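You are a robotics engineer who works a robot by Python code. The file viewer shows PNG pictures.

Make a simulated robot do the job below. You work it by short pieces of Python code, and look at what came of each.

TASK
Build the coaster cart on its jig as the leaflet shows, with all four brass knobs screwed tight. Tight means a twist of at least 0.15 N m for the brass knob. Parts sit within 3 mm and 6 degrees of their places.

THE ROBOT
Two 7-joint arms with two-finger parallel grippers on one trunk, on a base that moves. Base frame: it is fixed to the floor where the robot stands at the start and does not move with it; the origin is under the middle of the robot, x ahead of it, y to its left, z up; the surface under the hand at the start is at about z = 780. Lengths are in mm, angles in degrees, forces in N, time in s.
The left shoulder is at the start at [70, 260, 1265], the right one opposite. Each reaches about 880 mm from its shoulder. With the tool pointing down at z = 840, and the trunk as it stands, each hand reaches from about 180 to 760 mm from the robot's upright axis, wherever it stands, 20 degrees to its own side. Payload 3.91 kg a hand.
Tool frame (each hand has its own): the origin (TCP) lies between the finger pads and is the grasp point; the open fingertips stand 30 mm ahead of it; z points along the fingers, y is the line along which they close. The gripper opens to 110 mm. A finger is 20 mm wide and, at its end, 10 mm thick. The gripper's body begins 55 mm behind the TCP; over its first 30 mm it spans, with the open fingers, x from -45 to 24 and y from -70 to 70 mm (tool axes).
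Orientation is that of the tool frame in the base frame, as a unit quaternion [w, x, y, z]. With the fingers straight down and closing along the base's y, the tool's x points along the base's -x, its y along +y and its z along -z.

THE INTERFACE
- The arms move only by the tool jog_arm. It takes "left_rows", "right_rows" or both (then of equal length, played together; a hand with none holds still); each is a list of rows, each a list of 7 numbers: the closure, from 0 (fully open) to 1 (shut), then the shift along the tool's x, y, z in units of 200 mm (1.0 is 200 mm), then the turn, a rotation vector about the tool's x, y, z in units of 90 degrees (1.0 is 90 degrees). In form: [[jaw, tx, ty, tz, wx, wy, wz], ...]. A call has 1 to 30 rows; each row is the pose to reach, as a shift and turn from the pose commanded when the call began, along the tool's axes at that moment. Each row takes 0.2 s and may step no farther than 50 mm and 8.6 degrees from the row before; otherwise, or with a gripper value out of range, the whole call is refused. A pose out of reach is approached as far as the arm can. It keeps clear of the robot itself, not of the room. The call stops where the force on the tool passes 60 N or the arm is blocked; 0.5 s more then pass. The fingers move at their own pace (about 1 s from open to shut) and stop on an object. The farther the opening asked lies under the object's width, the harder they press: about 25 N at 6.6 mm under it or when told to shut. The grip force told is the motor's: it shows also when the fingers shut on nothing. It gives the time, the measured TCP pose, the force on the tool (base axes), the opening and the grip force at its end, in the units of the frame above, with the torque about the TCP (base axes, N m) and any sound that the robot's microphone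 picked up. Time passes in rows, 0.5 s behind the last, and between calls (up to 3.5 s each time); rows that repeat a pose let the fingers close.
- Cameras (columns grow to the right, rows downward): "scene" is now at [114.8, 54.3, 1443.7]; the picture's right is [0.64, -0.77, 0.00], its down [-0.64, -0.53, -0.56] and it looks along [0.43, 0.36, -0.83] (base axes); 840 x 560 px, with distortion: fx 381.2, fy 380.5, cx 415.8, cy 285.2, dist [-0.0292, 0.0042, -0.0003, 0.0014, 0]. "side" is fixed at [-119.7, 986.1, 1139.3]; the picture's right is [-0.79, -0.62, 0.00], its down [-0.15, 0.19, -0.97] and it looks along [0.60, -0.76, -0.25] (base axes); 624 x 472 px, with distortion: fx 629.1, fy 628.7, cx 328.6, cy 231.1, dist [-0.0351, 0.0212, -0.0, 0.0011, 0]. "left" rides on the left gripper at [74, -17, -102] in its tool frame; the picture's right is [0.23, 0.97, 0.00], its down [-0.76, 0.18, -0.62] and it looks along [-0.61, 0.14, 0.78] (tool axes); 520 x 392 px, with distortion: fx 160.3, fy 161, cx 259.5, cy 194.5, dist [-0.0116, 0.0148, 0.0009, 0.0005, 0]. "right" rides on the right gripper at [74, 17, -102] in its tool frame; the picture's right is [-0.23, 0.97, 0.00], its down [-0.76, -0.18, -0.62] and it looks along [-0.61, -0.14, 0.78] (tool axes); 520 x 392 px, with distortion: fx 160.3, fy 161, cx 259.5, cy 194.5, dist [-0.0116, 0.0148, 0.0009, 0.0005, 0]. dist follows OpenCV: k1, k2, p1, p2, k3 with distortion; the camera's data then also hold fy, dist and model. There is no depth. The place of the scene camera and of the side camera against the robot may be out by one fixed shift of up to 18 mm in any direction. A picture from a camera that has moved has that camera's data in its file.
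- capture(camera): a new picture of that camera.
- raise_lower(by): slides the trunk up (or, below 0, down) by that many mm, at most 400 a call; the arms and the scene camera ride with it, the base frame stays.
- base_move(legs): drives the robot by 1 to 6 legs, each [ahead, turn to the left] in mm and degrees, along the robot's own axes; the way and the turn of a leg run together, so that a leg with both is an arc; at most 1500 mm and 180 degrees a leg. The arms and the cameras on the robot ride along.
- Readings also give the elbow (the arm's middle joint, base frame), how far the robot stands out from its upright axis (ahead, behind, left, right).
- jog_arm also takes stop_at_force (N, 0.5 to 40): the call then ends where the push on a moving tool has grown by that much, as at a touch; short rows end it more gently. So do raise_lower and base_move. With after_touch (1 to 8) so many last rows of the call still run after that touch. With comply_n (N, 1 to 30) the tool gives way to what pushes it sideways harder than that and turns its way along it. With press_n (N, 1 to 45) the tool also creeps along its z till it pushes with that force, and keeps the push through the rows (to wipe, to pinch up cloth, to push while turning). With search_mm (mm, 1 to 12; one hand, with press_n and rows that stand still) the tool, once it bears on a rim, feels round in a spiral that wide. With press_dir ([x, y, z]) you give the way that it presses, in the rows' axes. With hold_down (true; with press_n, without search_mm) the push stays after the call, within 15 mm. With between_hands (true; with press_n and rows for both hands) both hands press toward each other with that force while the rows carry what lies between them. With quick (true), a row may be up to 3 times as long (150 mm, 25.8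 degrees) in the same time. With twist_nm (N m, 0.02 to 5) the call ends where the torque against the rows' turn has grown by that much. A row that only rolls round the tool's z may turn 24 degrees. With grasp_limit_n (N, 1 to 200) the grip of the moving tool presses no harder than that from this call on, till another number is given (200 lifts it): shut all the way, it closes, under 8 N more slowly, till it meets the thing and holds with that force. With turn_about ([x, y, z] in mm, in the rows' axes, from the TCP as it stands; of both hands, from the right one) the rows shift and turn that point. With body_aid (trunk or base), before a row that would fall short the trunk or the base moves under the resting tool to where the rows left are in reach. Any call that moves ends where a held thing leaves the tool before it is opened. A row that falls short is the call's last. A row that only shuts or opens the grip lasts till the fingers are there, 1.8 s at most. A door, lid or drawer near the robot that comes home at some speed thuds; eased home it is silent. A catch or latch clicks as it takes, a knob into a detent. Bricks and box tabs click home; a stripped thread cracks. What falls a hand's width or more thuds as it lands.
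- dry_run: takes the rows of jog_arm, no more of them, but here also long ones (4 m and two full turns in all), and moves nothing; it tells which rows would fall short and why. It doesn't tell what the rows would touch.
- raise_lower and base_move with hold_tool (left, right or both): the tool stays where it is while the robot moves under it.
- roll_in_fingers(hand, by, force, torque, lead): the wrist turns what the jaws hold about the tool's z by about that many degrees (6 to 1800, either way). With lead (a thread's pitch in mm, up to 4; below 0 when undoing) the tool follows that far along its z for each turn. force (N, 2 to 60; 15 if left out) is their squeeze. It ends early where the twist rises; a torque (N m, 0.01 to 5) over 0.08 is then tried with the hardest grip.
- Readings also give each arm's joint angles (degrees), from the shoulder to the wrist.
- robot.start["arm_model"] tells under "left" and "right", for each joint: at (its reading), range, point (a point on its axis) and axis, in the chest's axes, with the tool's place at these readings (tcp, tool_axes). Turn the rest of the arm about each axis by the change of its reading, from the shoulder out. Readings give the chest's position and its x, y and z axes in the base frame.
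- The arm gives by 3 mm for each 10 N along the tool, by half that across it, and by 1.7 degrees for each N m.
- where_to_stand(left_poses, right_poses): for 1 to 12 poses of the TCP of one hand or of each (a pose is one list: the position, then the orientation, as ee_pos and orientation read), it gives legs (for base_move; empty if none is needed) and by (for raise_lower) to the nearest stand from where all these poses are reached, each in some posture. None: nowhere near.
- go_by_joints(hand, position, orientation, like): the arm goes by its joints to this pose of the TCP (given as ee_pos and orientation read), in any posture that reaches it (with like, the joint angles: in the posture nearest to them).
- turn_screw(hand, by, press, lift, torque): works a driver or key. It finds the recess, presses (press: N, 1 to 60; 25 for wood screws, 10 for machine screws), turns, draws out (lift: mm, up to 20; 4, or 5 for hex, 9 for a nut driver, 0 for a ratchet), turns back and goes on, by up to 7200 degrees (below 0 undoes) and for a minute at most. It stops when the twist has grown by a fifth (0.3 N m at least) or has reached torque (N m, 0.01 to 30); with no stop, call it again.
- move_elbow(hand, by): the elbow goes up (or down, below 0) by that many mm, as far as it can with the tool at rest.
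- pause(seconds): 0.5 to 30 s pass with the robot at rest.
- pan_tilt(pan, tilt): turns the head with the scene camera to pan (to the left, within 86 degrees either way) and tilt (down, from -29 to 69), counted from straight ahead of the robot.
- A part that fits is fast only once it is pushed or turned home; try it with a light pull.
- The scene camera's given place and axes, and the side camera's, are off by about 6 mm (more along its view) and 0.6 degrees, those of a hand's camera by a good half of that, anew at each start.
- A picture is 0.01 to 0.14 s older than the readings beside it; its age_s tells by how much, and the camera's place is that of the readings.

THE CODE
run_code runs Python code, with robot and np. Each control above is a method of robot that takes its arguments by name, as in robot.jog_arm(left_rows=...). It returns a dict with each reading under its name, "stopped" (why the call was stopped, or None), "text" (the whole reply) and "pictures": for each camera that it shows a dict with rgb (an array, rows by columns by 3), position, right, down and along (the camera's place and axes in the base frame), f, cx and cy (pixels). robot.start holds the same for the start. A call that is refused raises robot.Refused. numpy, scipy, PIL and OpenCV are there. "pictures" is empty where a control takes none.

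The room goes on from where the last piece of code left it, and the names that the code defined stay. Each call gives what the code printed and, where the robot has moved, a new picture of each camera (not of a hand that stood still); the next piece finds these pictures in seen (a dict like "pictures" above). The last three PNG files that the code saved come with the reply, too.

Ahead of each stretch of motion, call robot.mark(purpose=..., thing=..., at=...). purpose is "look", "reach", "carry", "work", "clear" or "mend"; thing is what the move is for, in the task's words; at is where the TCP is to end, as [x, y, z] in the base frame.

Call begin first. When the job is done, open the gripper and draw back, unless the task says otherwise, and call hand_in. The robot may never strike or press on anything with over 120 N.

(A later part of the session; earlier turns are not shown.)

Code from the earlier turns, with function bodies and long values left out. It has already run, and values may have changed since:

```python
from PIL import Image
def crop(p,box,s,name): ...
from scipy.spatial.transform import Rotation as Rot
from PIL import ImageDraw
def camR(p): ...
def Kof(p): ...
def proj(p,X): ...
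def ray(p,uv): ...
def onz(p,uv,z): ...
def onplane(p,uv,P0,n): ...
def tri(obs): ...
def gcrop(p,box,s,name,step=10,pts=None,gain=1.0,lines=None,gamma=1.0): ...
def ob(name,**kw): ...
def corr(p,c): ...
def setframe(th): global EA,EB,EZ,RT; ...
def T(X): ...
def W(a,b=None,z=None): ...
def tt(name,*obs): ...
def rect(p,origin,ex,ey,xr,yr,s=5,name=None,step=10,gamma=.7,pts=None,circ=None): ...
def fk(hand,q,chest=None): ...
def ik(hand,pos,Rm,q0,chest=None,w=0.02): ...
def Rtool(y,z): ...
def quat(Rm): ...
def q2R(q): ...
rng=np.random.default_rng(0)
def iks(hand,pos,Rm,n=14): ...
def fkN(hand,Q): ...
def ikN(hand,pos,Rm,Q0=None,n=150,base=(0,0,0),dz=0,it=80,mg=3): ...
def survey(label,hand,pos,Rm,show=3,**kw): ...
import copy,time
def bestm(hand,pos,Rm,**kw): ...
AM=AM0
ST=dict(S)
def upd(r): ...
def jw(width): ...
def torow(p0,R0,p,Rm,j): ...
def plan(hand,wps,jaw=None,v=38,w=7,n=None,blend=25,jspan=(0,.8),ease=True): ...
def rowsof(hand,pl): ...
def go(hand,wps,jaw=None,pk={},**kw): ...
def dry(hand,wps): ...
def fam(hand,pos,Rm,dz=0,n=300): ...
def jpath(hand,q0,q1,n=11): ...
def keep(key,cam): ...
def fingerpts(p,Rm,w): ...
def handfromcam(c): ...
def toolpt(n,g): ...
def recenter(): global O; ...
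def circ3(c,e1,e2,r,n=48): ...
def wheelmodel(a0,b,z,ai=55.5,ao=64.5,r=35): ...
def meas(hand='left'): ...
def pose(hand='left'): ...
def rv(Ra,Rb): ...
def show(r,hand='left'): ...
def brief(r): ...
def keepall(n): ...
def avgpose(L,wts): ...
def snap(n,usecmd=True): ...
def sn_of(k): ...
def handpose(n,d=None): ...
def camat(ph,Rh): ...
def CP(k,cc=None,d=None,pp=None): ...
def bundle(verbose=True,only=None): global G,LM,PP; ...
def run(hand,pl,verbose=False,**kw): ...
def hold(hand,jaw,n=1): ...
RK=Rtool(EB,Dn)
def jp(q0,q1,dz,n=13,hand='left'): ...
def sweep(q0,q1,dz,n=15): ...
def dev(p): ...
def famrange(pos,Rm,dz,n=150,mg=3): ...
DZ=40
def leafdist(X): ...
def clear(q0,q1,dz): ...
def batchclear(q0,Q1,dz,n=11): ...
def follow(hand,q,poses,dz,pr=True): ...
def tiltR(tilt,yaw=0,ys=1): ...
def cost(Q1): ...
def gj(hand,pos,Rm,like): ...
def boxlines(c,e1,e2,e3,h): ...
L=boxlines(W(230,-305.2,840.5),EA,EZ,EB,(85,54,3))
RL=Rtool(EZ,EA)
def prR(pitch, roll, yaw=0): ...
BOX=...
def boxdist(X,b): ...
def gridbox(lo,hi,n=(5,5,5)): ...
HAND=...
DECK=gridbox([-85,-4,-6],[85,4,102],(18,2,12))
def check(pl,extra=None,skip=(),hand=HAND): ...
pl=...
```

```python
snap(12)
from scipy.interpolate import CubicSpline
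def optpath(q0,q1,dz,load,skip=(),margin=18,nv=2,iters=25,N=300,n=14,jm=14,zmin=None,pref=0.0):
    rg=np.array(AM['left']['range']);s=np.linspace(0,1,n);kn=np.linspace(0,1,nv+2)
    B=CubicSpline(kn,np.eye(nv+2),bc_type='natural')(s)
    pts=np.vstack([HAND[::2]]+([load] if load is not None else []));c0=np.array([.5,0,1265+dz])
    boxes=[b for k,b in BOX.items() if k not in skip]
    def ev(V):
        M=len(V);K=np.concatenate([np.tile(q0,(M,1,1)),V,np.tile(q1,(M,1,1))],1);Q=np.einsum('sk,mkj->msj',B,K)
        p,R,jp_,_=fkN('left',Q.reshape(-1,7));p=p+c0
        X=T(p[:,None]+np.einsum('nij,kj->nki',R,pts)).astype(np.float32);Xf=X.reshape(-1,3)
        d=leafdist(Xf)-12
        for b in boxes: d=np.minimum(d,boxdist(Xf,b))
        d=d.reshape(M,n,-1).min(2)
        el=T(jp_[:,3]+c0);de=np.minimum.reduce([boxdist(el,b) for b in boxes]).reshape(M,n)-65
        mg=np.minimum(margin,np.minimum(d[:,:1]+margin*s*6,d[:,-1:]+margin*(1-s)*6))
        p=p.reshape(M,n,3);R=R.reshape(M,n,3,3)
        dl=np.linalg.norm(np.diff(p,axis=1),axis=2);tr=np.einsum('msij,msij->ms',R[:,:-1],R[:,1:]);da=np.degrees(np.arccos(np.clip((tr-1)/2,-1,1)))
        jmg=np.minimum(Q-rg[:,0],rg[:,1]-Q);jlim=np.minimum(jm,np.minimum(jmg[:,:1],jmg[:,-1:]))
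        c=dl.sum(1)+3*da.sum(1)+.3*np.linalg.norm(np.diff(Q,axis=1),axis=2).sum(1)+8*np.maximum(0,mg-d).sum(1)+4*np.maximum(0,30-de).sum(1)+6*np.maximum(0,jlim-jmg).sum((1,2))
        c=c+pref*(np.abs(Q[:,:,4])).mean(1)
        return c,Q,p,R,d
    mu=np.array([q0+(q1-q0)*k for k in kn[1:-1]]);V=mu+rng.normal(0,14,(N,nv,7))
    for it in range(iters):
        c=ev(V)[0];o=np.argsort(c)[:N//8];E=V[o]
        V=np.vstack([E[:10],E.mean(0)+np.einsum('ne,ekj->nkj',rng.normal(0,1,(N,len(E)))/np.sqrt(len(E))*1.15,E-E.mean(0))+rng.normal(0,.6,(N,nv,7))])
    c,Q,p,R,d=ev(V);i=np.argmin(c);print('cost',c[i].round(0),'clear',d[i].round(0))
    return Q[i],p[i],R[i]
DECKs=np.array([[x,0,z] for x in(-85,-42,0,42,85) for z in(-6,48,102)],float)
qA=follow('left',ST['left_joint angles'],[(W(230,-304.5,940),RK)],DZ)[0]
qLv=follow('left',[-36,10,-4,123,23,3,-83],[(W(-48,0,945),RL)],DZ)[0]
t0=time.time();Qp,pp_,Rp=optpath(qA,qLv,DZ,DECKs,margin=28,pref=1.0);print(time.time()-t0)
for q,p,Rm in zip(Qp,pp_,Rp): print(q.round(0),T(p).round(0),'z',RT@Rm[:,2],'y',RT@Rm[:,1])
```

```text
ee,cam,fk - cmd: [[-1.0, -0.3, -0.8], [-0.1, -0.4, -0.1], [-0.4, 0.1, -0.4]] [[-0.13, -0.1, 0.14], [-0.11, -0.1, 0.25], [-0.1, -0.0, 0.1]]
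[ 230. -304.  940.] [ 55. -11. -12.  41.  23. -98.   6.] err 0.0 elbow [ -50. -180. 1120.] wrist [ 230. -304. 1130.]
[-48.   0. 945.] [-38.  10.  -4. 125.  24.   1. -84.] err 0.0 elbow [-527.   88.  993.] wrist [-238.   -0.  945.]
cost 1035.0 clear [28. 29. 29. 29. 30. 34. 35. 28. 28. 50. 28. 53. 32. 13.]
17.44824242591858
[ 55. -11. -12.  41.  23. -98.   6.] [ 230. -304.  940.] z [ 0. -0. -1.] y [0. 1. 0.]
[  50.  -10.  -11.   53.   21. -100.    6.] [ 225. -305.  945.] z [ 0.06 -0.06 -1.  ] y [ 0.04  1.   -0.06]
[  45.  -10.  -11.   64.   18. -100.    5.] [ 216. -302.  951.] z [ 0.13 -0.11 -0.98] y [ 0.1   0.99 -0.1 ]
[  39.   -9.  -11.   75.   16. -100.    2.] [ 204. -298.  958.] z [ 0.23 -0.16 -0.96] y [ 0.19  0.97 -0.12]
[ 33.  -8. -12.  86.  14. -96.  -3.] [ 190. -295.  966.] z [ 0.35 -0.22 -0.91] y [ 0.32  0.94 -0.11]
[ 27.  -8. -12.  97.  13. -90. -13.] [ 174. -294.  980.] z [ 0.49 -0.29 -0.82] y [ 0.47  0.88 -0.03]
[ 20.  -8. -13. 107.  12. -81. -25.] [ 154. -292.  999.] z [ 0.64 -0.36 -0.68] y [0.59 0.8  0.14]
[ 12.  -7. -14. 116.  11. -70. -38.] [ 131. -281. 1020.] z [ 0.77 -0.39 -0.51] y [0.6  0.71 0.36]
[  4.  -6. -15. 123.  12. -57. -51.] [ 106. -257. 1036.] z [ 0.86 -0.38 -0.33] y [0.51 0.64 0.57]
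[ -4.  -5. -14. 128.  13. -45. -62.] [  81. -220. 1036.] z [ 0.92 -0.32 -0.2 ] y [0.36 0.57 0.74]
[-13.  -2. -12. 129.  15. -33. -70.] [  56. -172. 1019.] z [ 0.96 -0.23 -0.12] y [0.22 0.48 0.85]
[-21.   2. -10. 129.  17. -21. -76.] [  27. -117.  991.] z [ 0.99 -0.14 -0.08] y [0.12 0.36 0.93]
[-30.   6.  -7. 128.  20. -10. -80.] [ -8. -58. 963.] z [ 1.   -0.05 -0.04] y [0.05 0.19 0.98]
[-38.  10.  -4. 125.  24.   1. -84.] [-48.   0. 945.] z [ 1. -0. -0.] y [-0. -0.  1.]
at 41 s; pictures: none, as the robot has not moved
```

```python
wps=[(pp_[i],Rp[i]) for i in(0,3,5,7,9,11,12)]+[(W(-48,0,942),RL),(W(-48,0,920),RL)]
pl=plan('left',wps,v=42,w=7.6,blend=22)
print(len(pl));check(pl,DECK);_=follow('left',ST['left_joint angles'],[x[:2] for x in pl],DZ)
print(robot.dry_run(left_rows=rowsof('left',pl+[(W(-48,0,885),RL,1.),(W(-48,0,853),RL,1.),(W(-100,0,853),RL,1.)]))['text'])
```

```text
25
[ 230. -304.  907.] ['hand coasters 26', 'load rack -5']
[ 228. -304.  936.] ['hand ring 37', 'load rack 22']
[ 220. -302.  947.] ['hand ring 36', 'load rack 28']
[ 210. -299.  954.] ['hand ring 37', 'load rack 28']
[ 200. -297.  960.] ['hand ring 38', 'load rack 28']
[ 192. -296.  967.] ['hand ring 41', 'load rack 30']
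[ 183. -295.  973.] ['hand ring 46', 'load rack 33']
[ 175. -294.  980.] ['hand ring 52', 'load coasters 32']
[ 166. -291.  988.] ['hand ring 59', 'load coasters 29']
[ 157. -289.  996.] ['hand ring 68', 'load ring 28']
[ 148. -286. 1005.] ['hand ring 79', 'load ring 22']
[ 139. -283. 1013.] ['hand ring 90', 'load ring 16']
[ 129. -277. 1021.] ['hand ring 100', 'load ring 14']
[ 116. -263. 1025.] ['hand ring 102', 'load ring 8']
[ 103. -247. 1029.] ['hand cart 99', 'load ring 20']
[  90. -232. 1033.] ['hand cart 94', 'load ring 43']
[  76. -211. 1031.] ['hand cart 89', 'load leaflet 49']
[  59. -178. 1018.] ['hand rods 64', 'load leaflet 35']
[  41. -144. 1003.] ['hand rods 30', 'load leaflet 50']
[  23. -111.  988.] ['hand rods 22', 'load rods 46']
[  4. -78. 973.] ['hand rods 28', 'load rods 38']
[-17. -45. 959.] ['hand rods 25', 'load rods 33']
[-39. -14. 946.] ['hand rods 14', 'load rods 32']
[-48.  -0. 932.] ['hand rods 0', 'load rods 21']
[-48.   0. 920.] ['hand rods -12', 'load rods 9']
[ 230. -304.  907.] [ 55. -12.  -9.  35.  20. -91.   8.] err 0.0 elbow [ -51. -182. 1120.] wrist [ 230. -304. 1097.]
[ 228. -304.  936.] [ 54. -11. -12.  44.  23. -98.   6.] err 0.0 elbow [ -54. -177. 1111.] wrist [ 225. -302. 1126.]
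[ 220. -302.  947.] [  48.  -10.  -14.   58.   24. -101.    3.] err 0.0 elbow [ -71. -164. 1079.] wrist [ 201. -290. 1136.]
[ 210. -299.  954.] [  43.   -9.  -14.   69.   24. -100.   -1.] err 0.0 elbow [ -91. -153. 1051.] wrist [ 175. -275. 1139.]
[ 200. -297.  960.] [ 38.  -8. -14.  78.  23. -99.  -4.] err 0.0 elbow [-110. -145. 1030.] wrist [ 150. -264. 1141.]
[ 192. -296.  967.] [ 34.  -7. -15.  85.  22. -97.  -7.] err 0.0 elbow [-127. -136. 1014.] wrist [ 126. -257. 1141.]
[ 183. -295.  973.] [ 31.  -7. -15.  91.  20. -94. -11.] err 0.0 elbow [-144. -131.  999.] wrist [ 103. -249. 1139.]
[ 175. -294.  980.] [ 27.  -7. -14.  97.  17. -90. -15.] err 0.0 elbow [-163. -127.  987.] wrist [  81. -240. 1136.]
[ 166. -291.  988.] [ 24.  -6. -16. 102.  16. -87. -17.] err 0.0 elbow [-178. -116.  975.] wrist [  59. -234. 1134.]
[ 157. -289.  996.] [ 21.  -4. -18. 106.  14. -83. -19.] err 0.0 elbow [-191. -101.  966.] wrist [  37. -228. 1131.]
[ 148. -286. 1005.] [ 19.  -3. -19. 110.  12. -79. -21.] err 0.0 elbow [-204.  -86.  957.] wrist [  17. -221. 1127.]
[ 139. -283. 1013.] [ 16.  -1. -20. 114.  10. -74. -22.] err 0.0 elbow [-217.  -71.  950.] wrist [  -1. -213. 1122.]
[ 129. -277. 1021.] [ 15.   4. -24. 117.  12. -69. -23.] err 0.0 elbow [-220.  -39.  946.] wrist [ -19. -204. 1115.]
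[ 116. -263. 1025.] [ 15.  12. -36. 120.  30. -65. -33.] err 0.0 elbow [-210.    5.  951.] wrist [ -41. -193. 1106.]
[ 103. -247. 1029.] [ 13.  15. -41. 123.  42. -59. -45.] err 0.0 elbow [-218.   24.  950.] wrist [ -62. -182. 1095.]
[  90. -232. 1033.] [ 10.  16. -43. 126.  46. -52. -53.] err 0.0 elbow [-236.   39.  947.] wrist [ -82. -169. 1084.]
[  76. -211. 1031.] [  6.  18. -44. 128.  49. -44. -60.] err 0.0 elbow [-259.   57.  944.] wrist [-101. -153. 1069.]
[  59. -178. 1018.] [  1.  20. -43. 129.  52. -37. -67.] err 0.0 elbow [-290.   78.  944.] wrist [-123. -132. 1048.]
[  41. -144. 1003.] [ -5.  23. -43. 130.  54. -29. -71.] err 0.0 elbow [-321.  102.  948.] wrist [-144. -110. 1025.]
[  23. -111.  988.] [-11.  26. -42. 129.  56. -21. -74.] err 0.0 elbow [-349.  126.  957.] wrist [-165.  -87. 1003.]
[  4. -78. 973.] [-16.  28. -41. 128.  57. -15. -76.] err 0.0 elbow [-374.  148.  969.] wrist [-185.  -63.  983.]
[-17. -45. 959.] [-21.  31. -40. 127.  59.  -9. -78.] err 0.0 elbow [-397.  169.  983.] wrist [-206.  -38.  965.]
[-39. -14. 946.] [-26.  33. -38. 125.  61.  -3. -79.] err 0.0 elbow [-417.  188. 1000.] wrist [-229.  -12.  949.]
[-48.  -0. 932.] [-28.  33. -37. 122.  61.   0. -78.] err 0.0 elbow [-427.  192. 1006.] wrist [-238.   -0.  932.]
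[-48.   0. 920.] [-28.  32. -37. 119.  61.   2. -76.] err 0.0 elbow [-429.  188. 1003.] wrist [-238.   -0.  920.]
every row is in reach
at 41 s; pictures: scene, side
```

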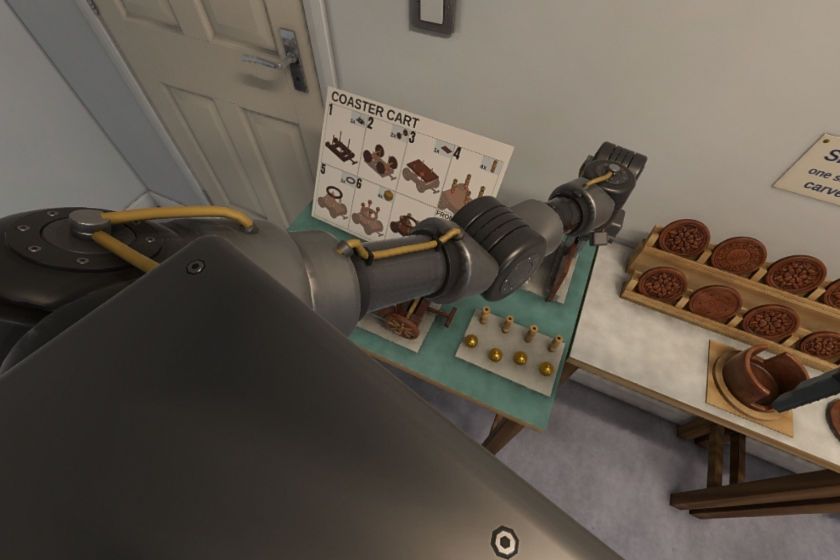

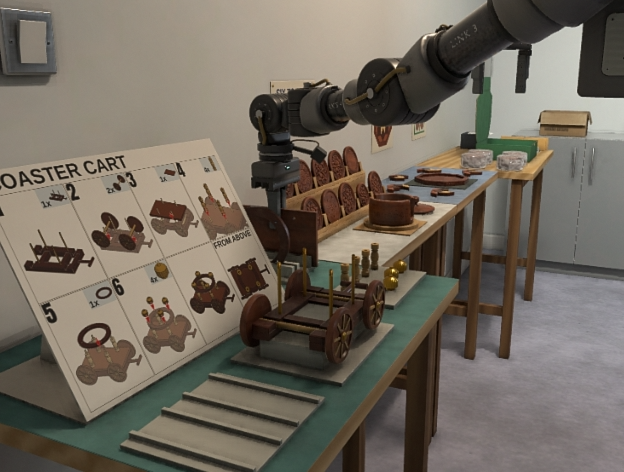

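```python
off={0:(0,0,4),3:(-3,0,4),5:(-10,0,5),7:(-22,0,8),9:(-18,0,8),11:(-12,0,12),12:(-12,0,12)}
wps=[(pp_[i]+RT.T@np.array(off[i]),Rp[i]) for i in(0,3,5,7,9,11,12)]+[(W(-48,0,950),RL),(W(-48,0,921),RL)]
pl=plan('left',wps,v=40,w=7.4,blend=22)
print(len(pl));check(pl[8:],DECK)
d=robot.dry_run(left_rows=rowsof('left',pl+[(W(-48,0,885),RL,1.),(W(-48,0,853),RL,1.)]))['text'];print(d)
if 'every row' in d:
    robot.mark(purpose='carry',thing='deck board',at=list(W(-48,0,855)))
    r=run('left',pl)
```

```text
26
[ 158. -292.  990.] ['hand ring 60', 'load coasters 29']
[ 147. -290.  999.] ['hand ring 70', 'load coasters 34']
[ 135. -287. 1008.] ['hand ring 80', 'load ring 31']
[ 124. -284. 1017.] ['hand ring 92', 'load ring 27']
[ 113. -281. 1025.] ['hand ring 105', 'load ring 23']
[ 102. -271. 1031.] ['hand ring 115', 'load ring 16']
[  90. -256. 1035.] ['hand cart 112', 'load ring 19']
[  79. -241. 1039.] ['hand cart 105', 'load ring 36']
[  67. -225. 1042.] ['hand cart 101', 'load ring 59']
[  53. -200. 1036.] ['hand rods 93', 'load leaflet 55']
[  38. -167. 1023.] ['hand rods 59', 'load leaflet 58']
[  23. -134. 1010.] ['hand rods 37', 'load rods 65']
[   6. -102.  996.] ['hand rods 41', 'load rods 55']
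[-12. -71. 981.] ['hand rods 36', 'load rods 48']
[-29. -39. 967.] ['hand rods 33', 'load rods 43']
[-44.  -9. 951.] ['hand rods 19', 'load rods 38']
[-48.   0. 933.] ['hand rods 1', 'load rods 22']
[-48.   0. 921.] ['hand rods -11', 'load rods 10']
every row is in reach
stop None | T [-46.1   -0.42 919.2 ] w 7.8 gf 24.9 F [-0.63 -0.05 -2.2 ] M [0.04 0.07 0.01] q [-22.8, 37.0, -47.4, 118.8, 70.1, -0.5, -75.4] chest z 1303.9 t 46.9
   cmd [-48.   0. 921.] meas-cmd [ 1.9  -0.42 -1.8 ] [-0.19  0.37 -0.2 ]
at 47 s; pictures: scene, left, side
```

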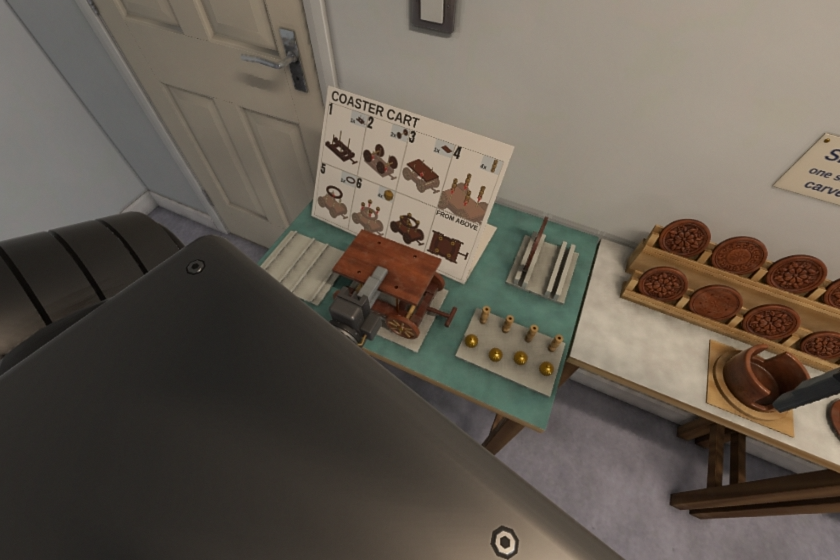

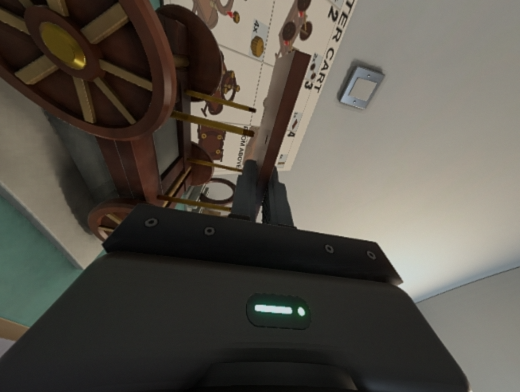

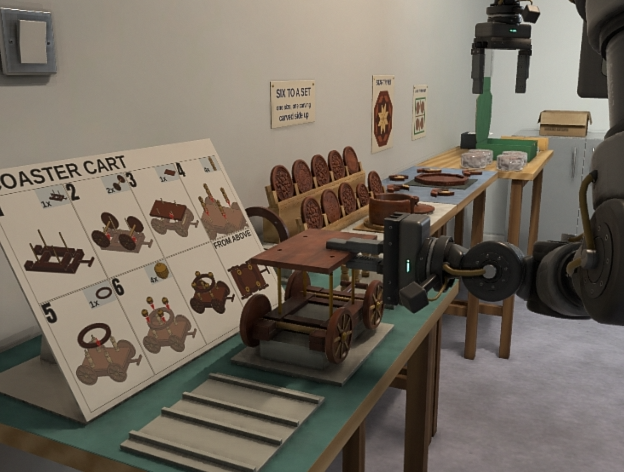

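```python
snap(13)
RODS=['NLt','NRt','FLt','FRt']
def deckmodel(ph,Rh,dx=0,dz=0):
    c=ph+Rh@np.array([dx,0,48+dz]);L=boxlines(c,Rh[:,0],Rh[:,2],Rh[:,1],(85,54,4))
    holes=[c+Rh@np.array([x,0,z]) for x in(-37.75,37.75) for z in(-37.75,37.75)]
    return L,holes
ph,Rh=handpose('13');L,H=deckmodel(ph,Rh)
pts=[LM[n] for n in LM if n[0] in 'NFJ']
gcrop(CP('sc13'),(325,222,460,352),9,'a.png',gamma=.7,pts=[LM[n] for n in ['JNR','JNL']])
gcrop(CP('sd13'),(240,215,420,325),7.5,'b.png',gamma=.6)
gcrop(CP('l13'),(160,40,320,220),7,'c.png',gamma=.5,pts=pts+[h-4*Rh[:,1] for h in H],lines=L)
```

```text
ee,cam,fk - cmd: [[1.9, -0.4, -1.8], [1.5, -0.4, -0.3], [0.9, -1.0, -0.5]] [[-0.19, 0.37, -0.2], [-0.43, 0.14, -0.08], [-0.11, 0.16, -0.08]]
at 47 s; pictures: a.png, b.png, c.png
```

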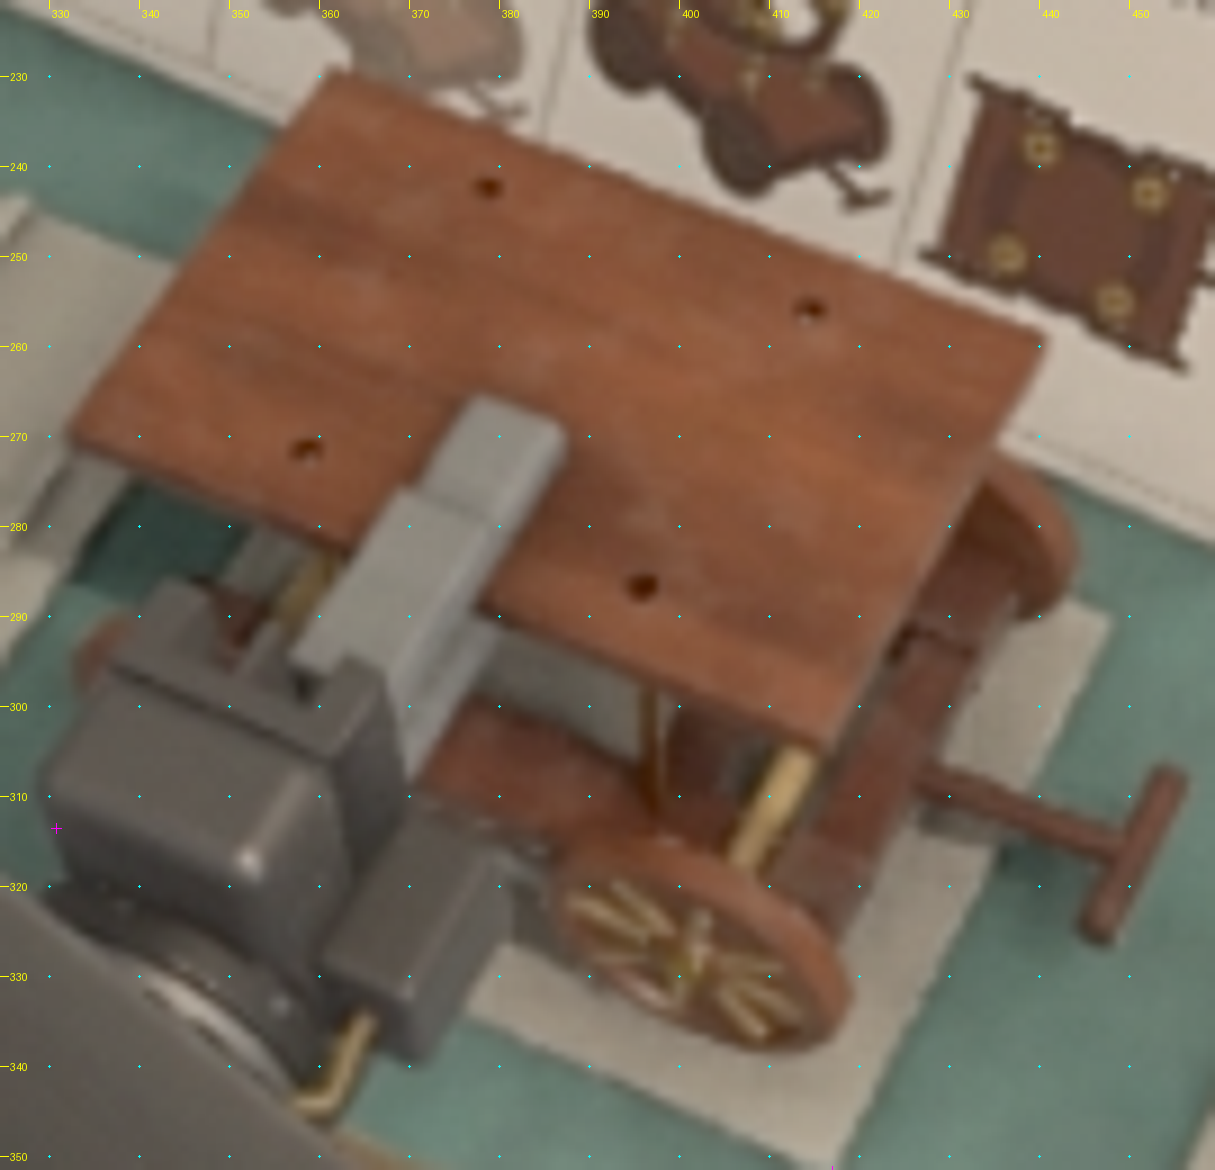

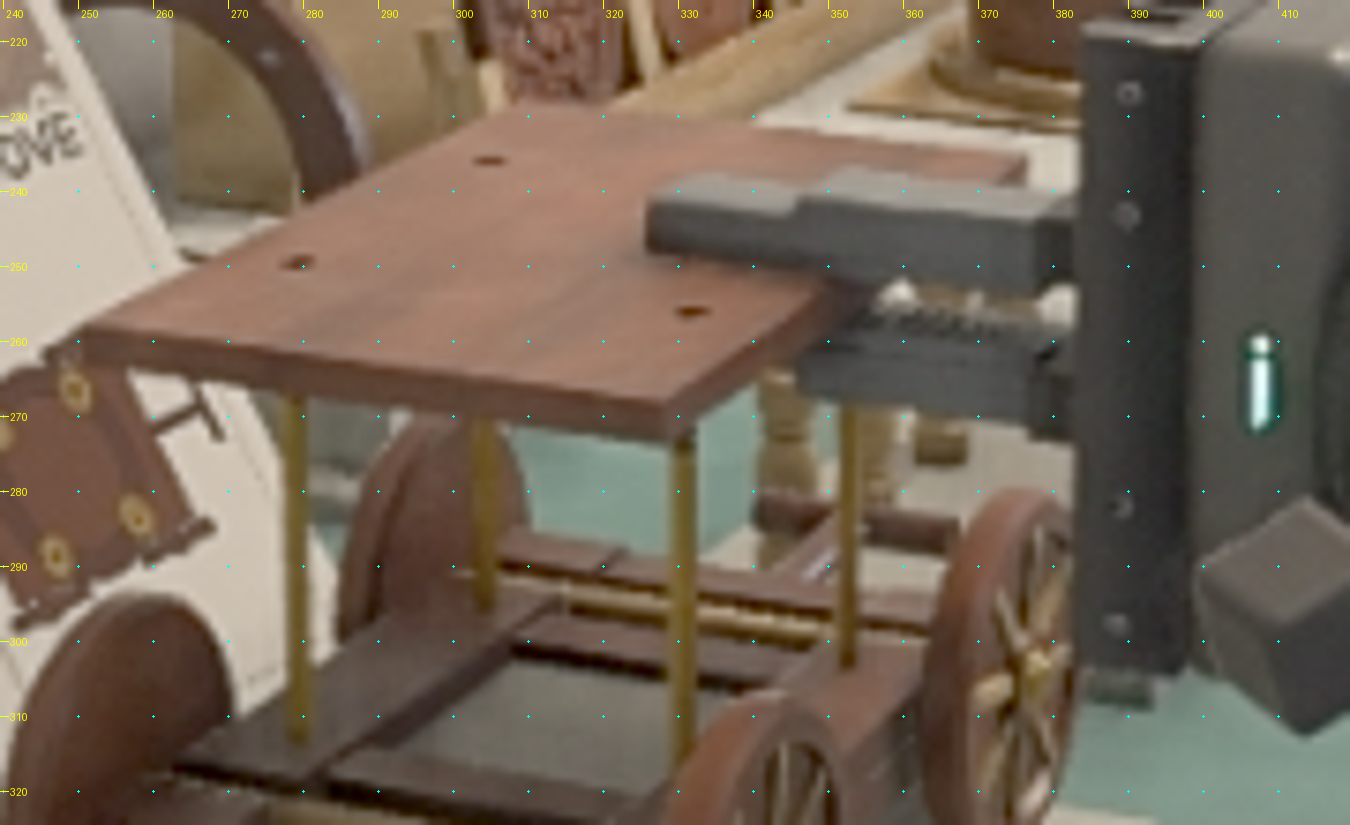

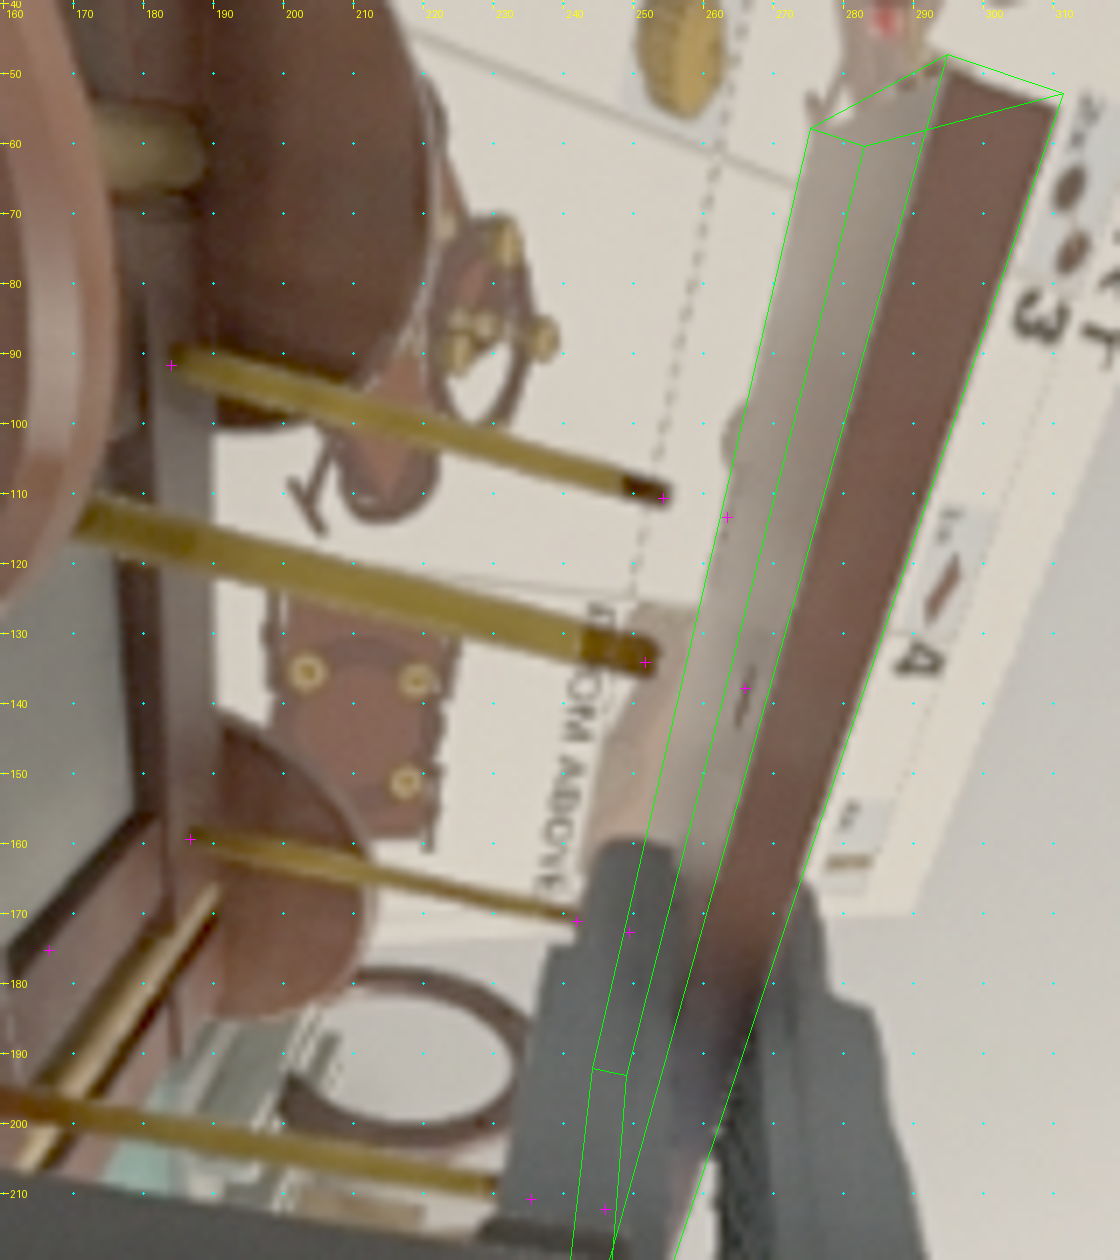

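```python
def tiles(items,name,half=9,s=16,gamma=.7,cols=4):
    ims=[]
    for p,uv,lab in items:
        u,v=int(round(uv[0])),int(round(uv[1]))
        im=gcrop(p,(u-half,v-half,u+half+1,v+half+1),s,'/tmp/t.png',step=5,gamma=gamma)
        d=ImageDraw.Draw(im);X=(uv[0]-u+half+.5)*s;Y=(uv[1]-v+half+.5)*s
        for dx,dy in((1,0),(-1,0),(0,1),(0,-1)): d.line([(X+dx*3,Y+dy*3),(X+dx*12,Y+dy*12)],fill=(255,0,255))
        d.text((40,im.height-14),f'{lab} {uv[0]:.1f},{uv[1]:.1f}',fill=(255,255,255));ims.append(im)
    w,h=ims[0].size;rows=-(-len(ims)//cols);out=Image.new('RGB',(cols*(w+4),rows*(h+4)))
    for i,im in enumerate(ims): out.paste(im,((i%cols)*(w+4),(i//cols)*(h+4)))
    out.save(name)
s13,d13,l13,s9=CP('sc13'),CP('sd13'),CP('l13'),CP('sc9')
tiles([(s13,(378.8,242.6),'FL'),(s13,(414.5,256.1),'FR'),(s13,(358.6,271.6),'NL'),(s13,(395.8,286.8),'NR'),(d13,(279.4,249.5),'FL'),(d13,(304.8,235.9),'FR'),(d13,(331.7,256),'NL'),(l13,(266,139),'NLb'),
 (l13,(252.8,133.8),'NLt'),(l13,(255,110.2),'FLt'),(l13,(184.3,91.3),'FLb'),(l13,(187,159.5),'FRb')],'a.png')
tiles([(s13,proj(s13,LM[n])[0],n) for n in['JNR','JFR','p1','p2','p3','p4','k1','k2','k3','k4','MNL','MNR']],'b.png')
tiles([(s9,proj(s9,LM[n])[0],n) for n in['NLt','NRt','FLt','FRt','JNR','JFR','p1','p4']]+[(d13,uv,'s') for uv in[(390.2,226.9),(389.9,243.2),(389,282),(388.5,297.6)]],'c.png')
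```

```text
at 47 s; pictures: b.png, t.png, c.png
```

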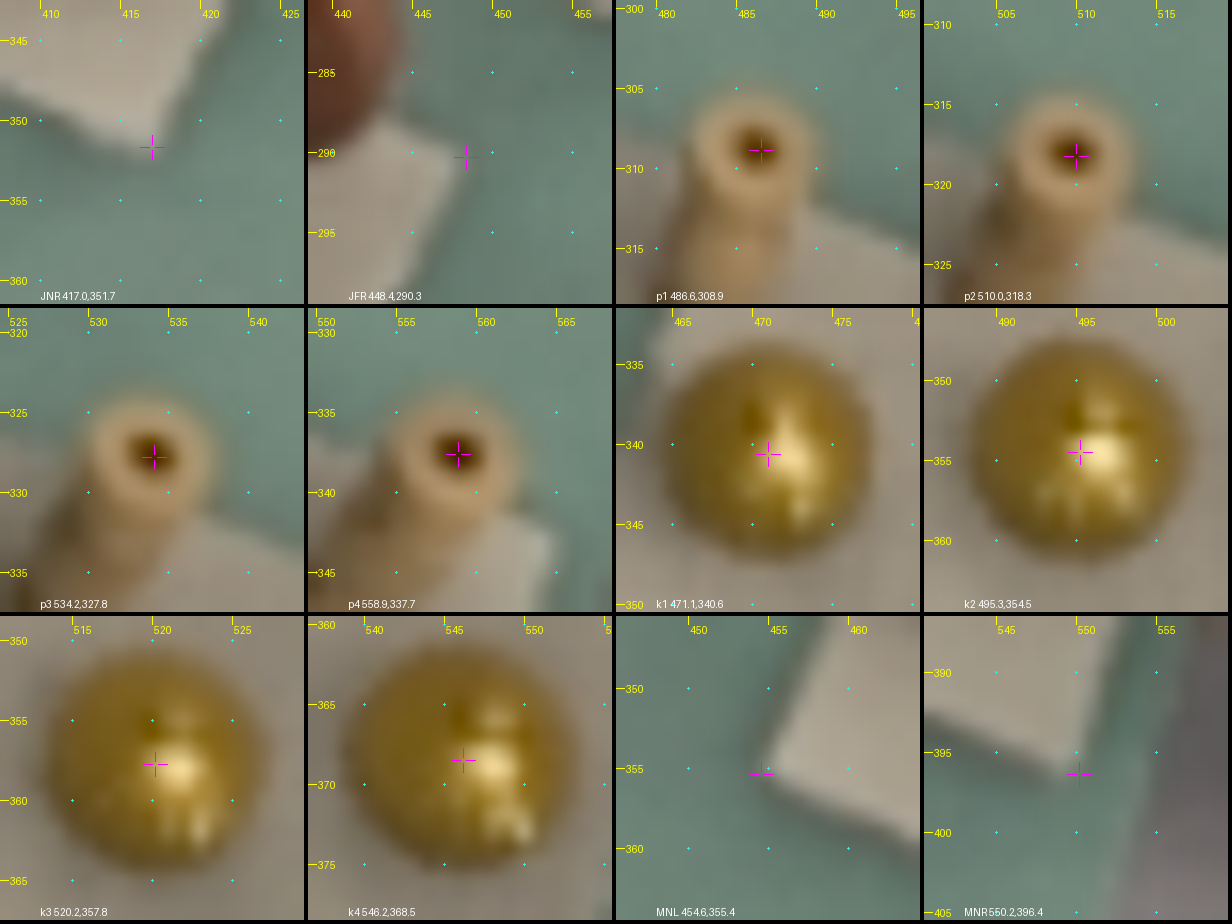

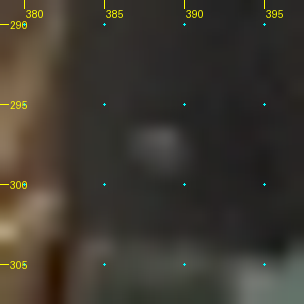

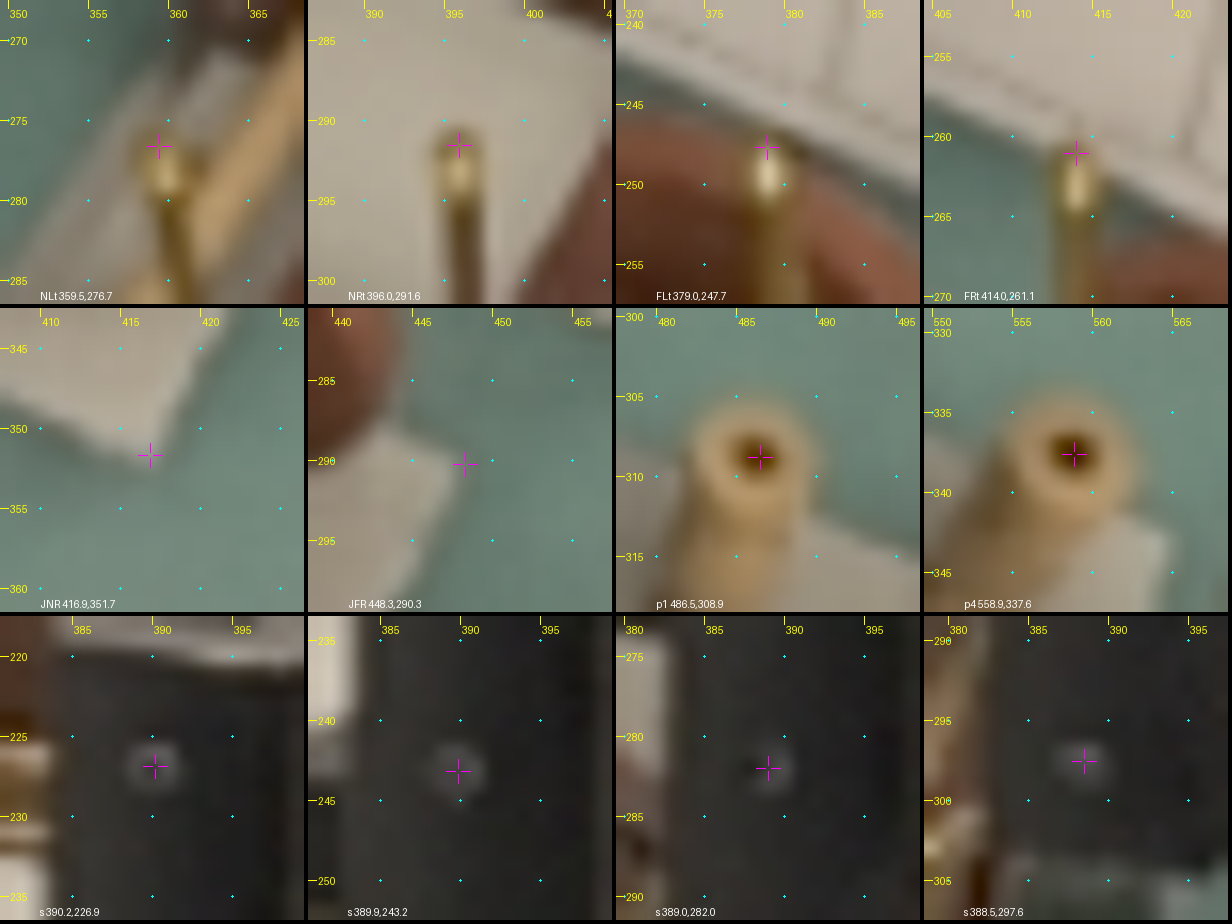

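```python
_g=gcrop
def gcrop(p,box,s,name,**kw):
    if name!='/tmp/t.png': return _g(p,box,s,name,**kw)
    import io
    class B(io.BytesIO): name='x.bmp'
    return _g(p,box,s,B(),**kw)
tiles([(s13,(378.8,242.6),'FL'),(s13,(414.5,256.1),'FR'),(s13,(358.6,271.6),'NL'),(s13,(395.8,286.8),'NR'),(d13,(279.4,249.5),'FL'),(d13,(304.8,235.9),'FR'),(d13,(331.7,256),'NL'),(l13,(266,139),'NLb'),
 (l13,(252.8,133.8),'NLt'),(l13,(255,110.2),'FLt'),(l13,(184.3,91.3),'FLb'),(l13,(187,159.5),'FRb')],'a.png')
tt('FL',(s13,(378.8,242.6)),(d13,(279.4,249.5)));tt('FR',(s13,(414.5,256.1)),(d13,(304.8,235.9)));h=tt('NL',(s13,(358.6,271.6)),(d13,(331.7,256)))
print('NR',T(onz(s13,(395.8,286.8),h[2])))
for n in RODS: print(n,T(LM[n]))
print(T(ph))
```

```text
FL [ 36.86  36.45 923.15] [array([-0.,  0.]), array([-0., -0.])]
FR [ 36.71 -38.8  923.5 ] [array([ 0., -0.]), array([0., 0.])]
NL [-38.73  36.93 923.79] [array([-0. ,  0.1]), array([-0.1, -0.1])]
NR [-38.81 -38.38 923.79]
NLt [-37.73  37.75 905.98]
NRt [-37.8  -37.73 905.97]
FLt [ 37.74  37.7  905.95]
FRt [ 37.67 -37.67 906.01]
[-47.04  -0.36 920.41]
at 47 s; pictures: a.png
```

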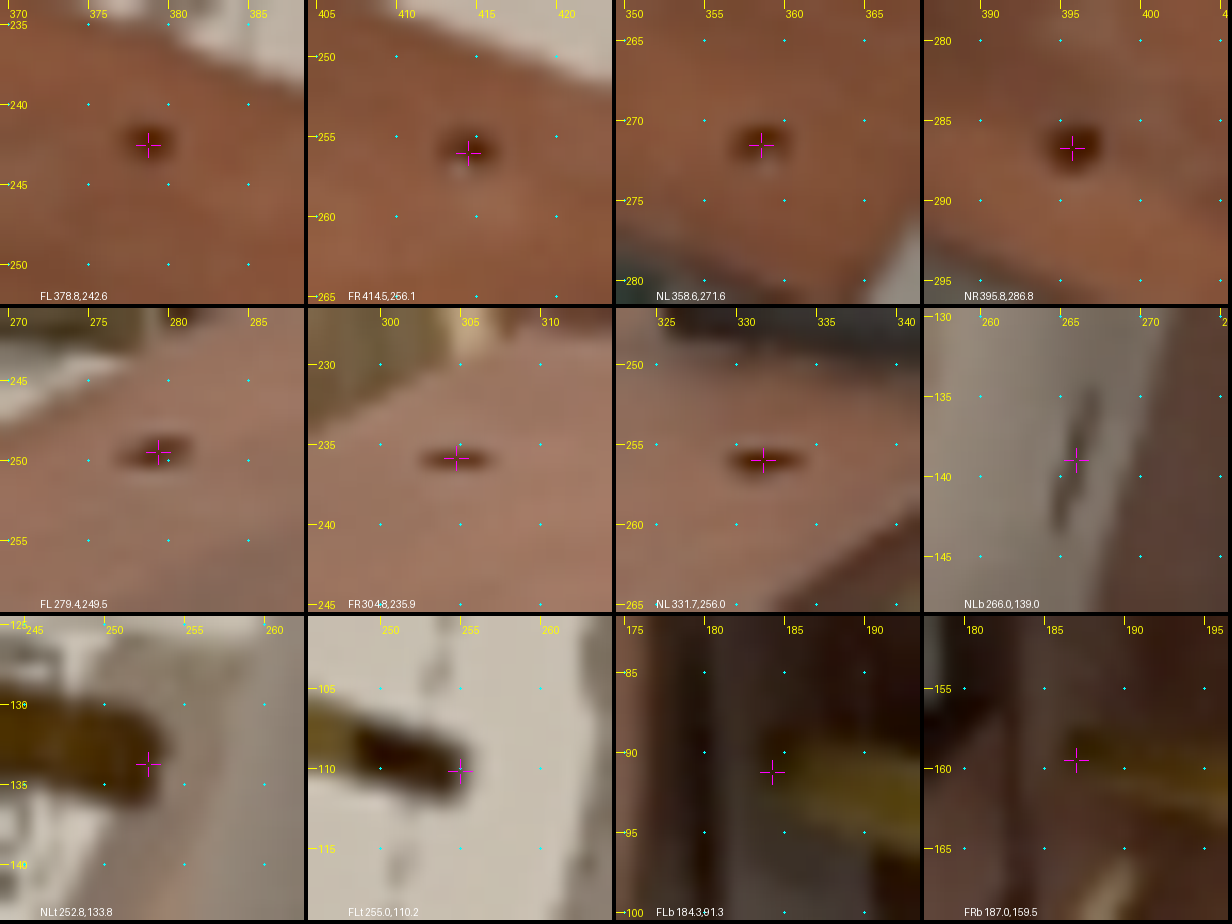

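```python
from scipy.ndimage import map_coordinates
def profile(p,P0,P1,half=7,n=20):
    # mean colour profile across a 3-D segment, offsets in mm sideways to the view
    P0=np.array(P0);P1=np.array(P1);v=(P0+P1)/2-np.array(p['position']);e=np.cross(P1-P0,v);e/=np.linalg.norm(e)
    offs=np.arange(-half,half+.01,.1);X=P0+np.linspace(0,1,n)[:,None,None]*(P1-P0)+offs[None,:,None]*e
    uv=proj(p,X.reshape(-1,3));im=p['rgb'].astype(float)
    c=np.stack([map_coordinates(im[...,k],[uv[:,1],uv[:,0]],order=3,mode='nearest') for k in range(3)],-1).reshape(n,-1,3).mean(0)
    return offs,c,e
def edges(p,P0,P1,r=2.5,half=7,tol=1.8):
    offs,c,e=profile(p,P0,P1,half);g=np.linalg.norm(np.gradient(c,axis=0),axis=1)**2
    out=[]
    for s in(-1,1):
        k=np.abs(offs-s*r)<tol;i=np.argmax(g*k);k2=(np.abs(offs-offs[i])<1.0);out.append((offs[k2]*g[k2]).sum()/g[k2].sum())
    return np.mean(out),out[1]-out[0],RT@e
for k in['sd0','sd9','sc9','sc6','sc0','l13','l3','l5']:
    for n in['NL','NR','FL','FR']:
        t=LM[n+'t'];p=CP(k)
        uv=proj(p,[t-10*EZ])[0]
        if not(5<uv[0]<p['rgb'].shape[1]-5 and 5<uv[1]<p['rgb'].shape[0]-5): continue
        m,w,e=edges(p,t-30*EZ,t-10*EZ);print(k,n,'off %.2f width %.1f'%(m,w),'dir',e[:2],'=> shift',m*e[:2])
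p=l13
t=LM['NLt'];v=t-np.array(p['position']);e=np.cross(EZ,v);e/=np.linalg.norm(e)
X=onplane(p,(266,139),t,np.cross(e,EZ));print('hole in l13',T(X),(X-t)@e,RT@e)
```

```text
sd0 NL off -0.13 width 4.4 dir [0.91 0.41] => shift [-0.12 -0.05]
sd0 NR off -0.28 width 4.3 dir [0.93 0.37] => shift [-0.26 -0.1 ]
sd0 FL off 0.30 width 4.8 dir [0.87 0.48] => shift [0.26 0.15]
sd0 FR off -0.14 width 5.1 dir [0.89 0.45] => shift [-0.12 -0.06]
sd9 NL off -0.12 width 4.6 dir [0.91 0.41] => shift [-0.11 -0.05]
sd9 NR off -0.23 width 4.5 dir [0.93 0.37] => shift [-0.22 -0.09]
sd9 FL off 0.26 width 4.7 dir [0.87 0.48] => shift [0.23 0.13]
sd9 FR off -0.09 width 5.4 dir [0.89 0.45] => shift [-0.08 -0.04]
sc9 NL off 0.61 width 3.7 dir [-0.64  0.77] => shift [-0.39  0.47]
sc9 NR off 0.36 width 4.5 dir [-0.51  0.86] => shift [-0.18  0.31]
sc9 FL off -0.45 width 4.9 dir [-0.56  0.83] => shift [ 0.25 -0.37]
sc9 FR off 0.99 width 4.2 dir [-0.43  0.9 ] => shift [-0.43  0.9 ]
sc6 NL off 0.20 width 4.2 dir [-0.64  0.77] => shift [-0.13  0.16]
sc6 NR off 0.17 width 4.3 dir [-0.51  0.86] => shift [-0.09  0.15]
sc6 FL off 0.28 width 4.2 dir [-0.56  0.83] => shift [-0.16  0.24]
sc6 FR off 0.23 width 4.5 dir [-0.43  0.9 ] => shift [-0.1   0.21]
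sc0 NL off -0.05 width 4.6 dir [-0.64  0.77] => shift [ 0.03 -0.04]
sc0 NR off 0.10 width 3.6 dir [-0.51  0.86] => shift [-0.05  0.09]
sc0 FL off -0.14 width 5.3 dir [-0.56  0.83] => shift [ 0.08 -0.12]
sc0 FR off -0.30 width 6.0 dir [-0.43  0.9 ] => shift [ 0.13 -0.27]
l13 NL off 0.42 width 4.4 dir [0.31 0.95] => shift [0.13 0.4 ]
l13 NR off 1.29 width 5.2 dir [0.71 0.71] => shift [0.91 0.91]
l13 FL off 0.47 width 4.4 dir [0.19 0.98] => shift [0.09 0.46]
l13 FR off 0.65 width 4.1 dir [0.51 0.86] => shift [0.33 0.56]
l3 NL off -0.33 width 4.7 dir [-0.58  0.82] => shift [ 0.19 -0.27]
l3 NR off -0.41 width 4.8 dir [0.8  0.59] => shift [-0.33 -0.24]
l3 FL off -0.36 width 4.1 dir [-0.22  0.97] => shift [ 0.08 -0.35]
l3 FR off -0.46 width 3.5 dir [0.4  0.91] => shift [-0.18 -0.42]
l5 NL off -0.55 width 4.3 dir [-0.5   0.87] => shift [ 0.27 -0.48]
l5 NR off -0.17 width 3.8 dir [0.78 0.63] => shift [-0.14 -0.11]
l5 FR off -0.19 width 4.2 dir [0.4  0.92] => shift [-0.07 -0.17]
hole in l13 [-37.98  36.98 916.37] -0.8109871108564402 [0.31 0.95 0.  ]
at 47 s; pictures: none, as the robot has not moved
```

```python
def rotc(v): return Rot.from_rotvec(np.radians(RT.T@np.array(v,float))).as_matrix()
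RD=rotc([.22,-.3,.2])@RL
pD=np.array([-47.1,.95])
r=go('left',[(W(*pD,915),RD)],pk=dict(n=2,ease=False))
pl=plan('left',[(W(*pD,897),RD)],n=9,ease=False)
r=run('left',pl,stop_at_force=3)
```

```text
stop None | T [-46.06   1.02 915.3 ] w 7.8 gf 25.5 F [ 0.54 -0.34 -1.1 ] M [ 0.    0.06 -0.05] q [-22.7, 36.8, -47.3, 117.4, 70.0, 0.2, -74.4] chest z 1303.9 t 47.6
   cmd [-47.1    0.95 915.  ] meas-cmd [1.04 0.07 0.3 ] [-0.18  0.12 -0.22]
stop None | T [-46.96   1.54 895.9 ] w 7.8 gf 25.1 F [ 0.1   0.39 -0.8 ] M [-0.01  0.07  0.  ] q [-22.5, 35.7, -47.2, 113.0, 69.5, 1.9, -71.3] chest z 1303.9 t 49.7
   cmd [-47.1    0.95 897.  ] meas-cmd [ 0.14  0.59 -1.1 ] [-0.36  0.09 -0.17]
at 50 s; pictures: scene, left, side
```

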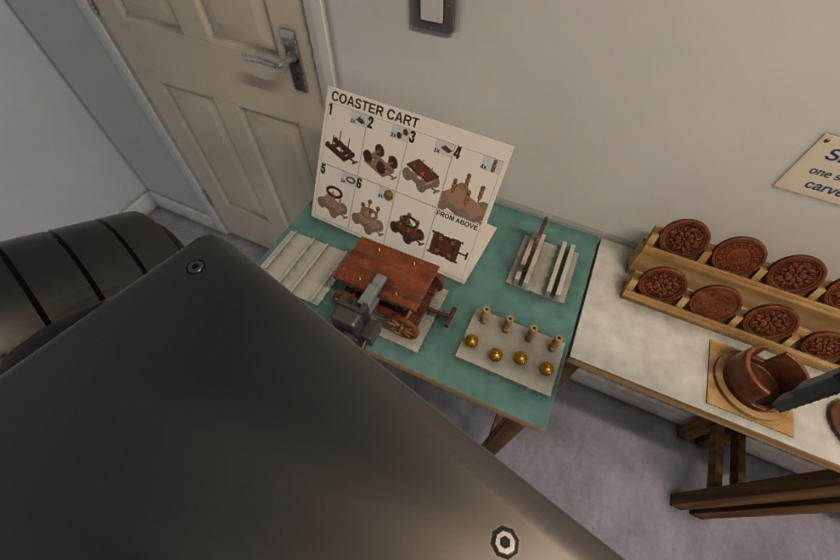

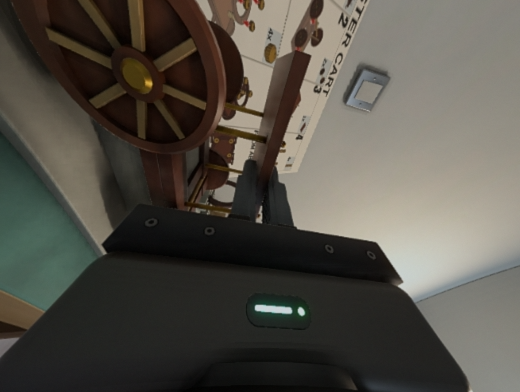

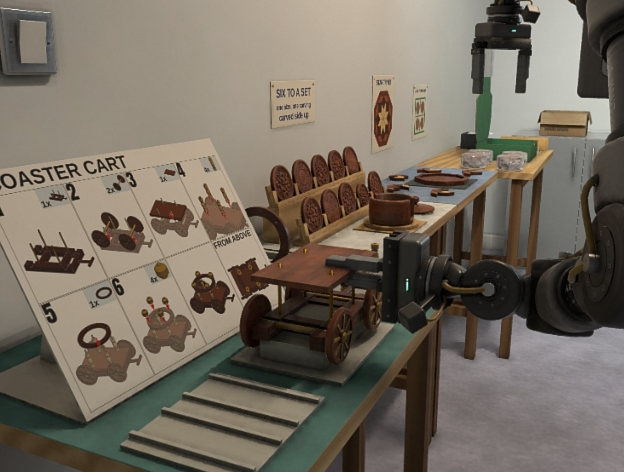

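```python
pl=plan('left',[(W(*pD,857.5),RD)],n=8,ease=False)
r=run('left',pl,stop_at_force=4)
```

```text
stop None | T [-46.3    0.87 856.8 ] w 7.8 gf 25.5 F [ 0.39  0.32 -1.1 ] M [ 0.    0.05 -0.03] q [-21.2, 32.6, -46.7, 103.1, 68.3, 5.2, -65.3] chest z 1303.9 t 51.7
   cmd [-47.1    0.95 857.5 ] meas-cmd [ 0.8  -0.08 -0.7 ] [-0.07  0.11 -0.33]
at 52 s; pictures: scene, left, side
```

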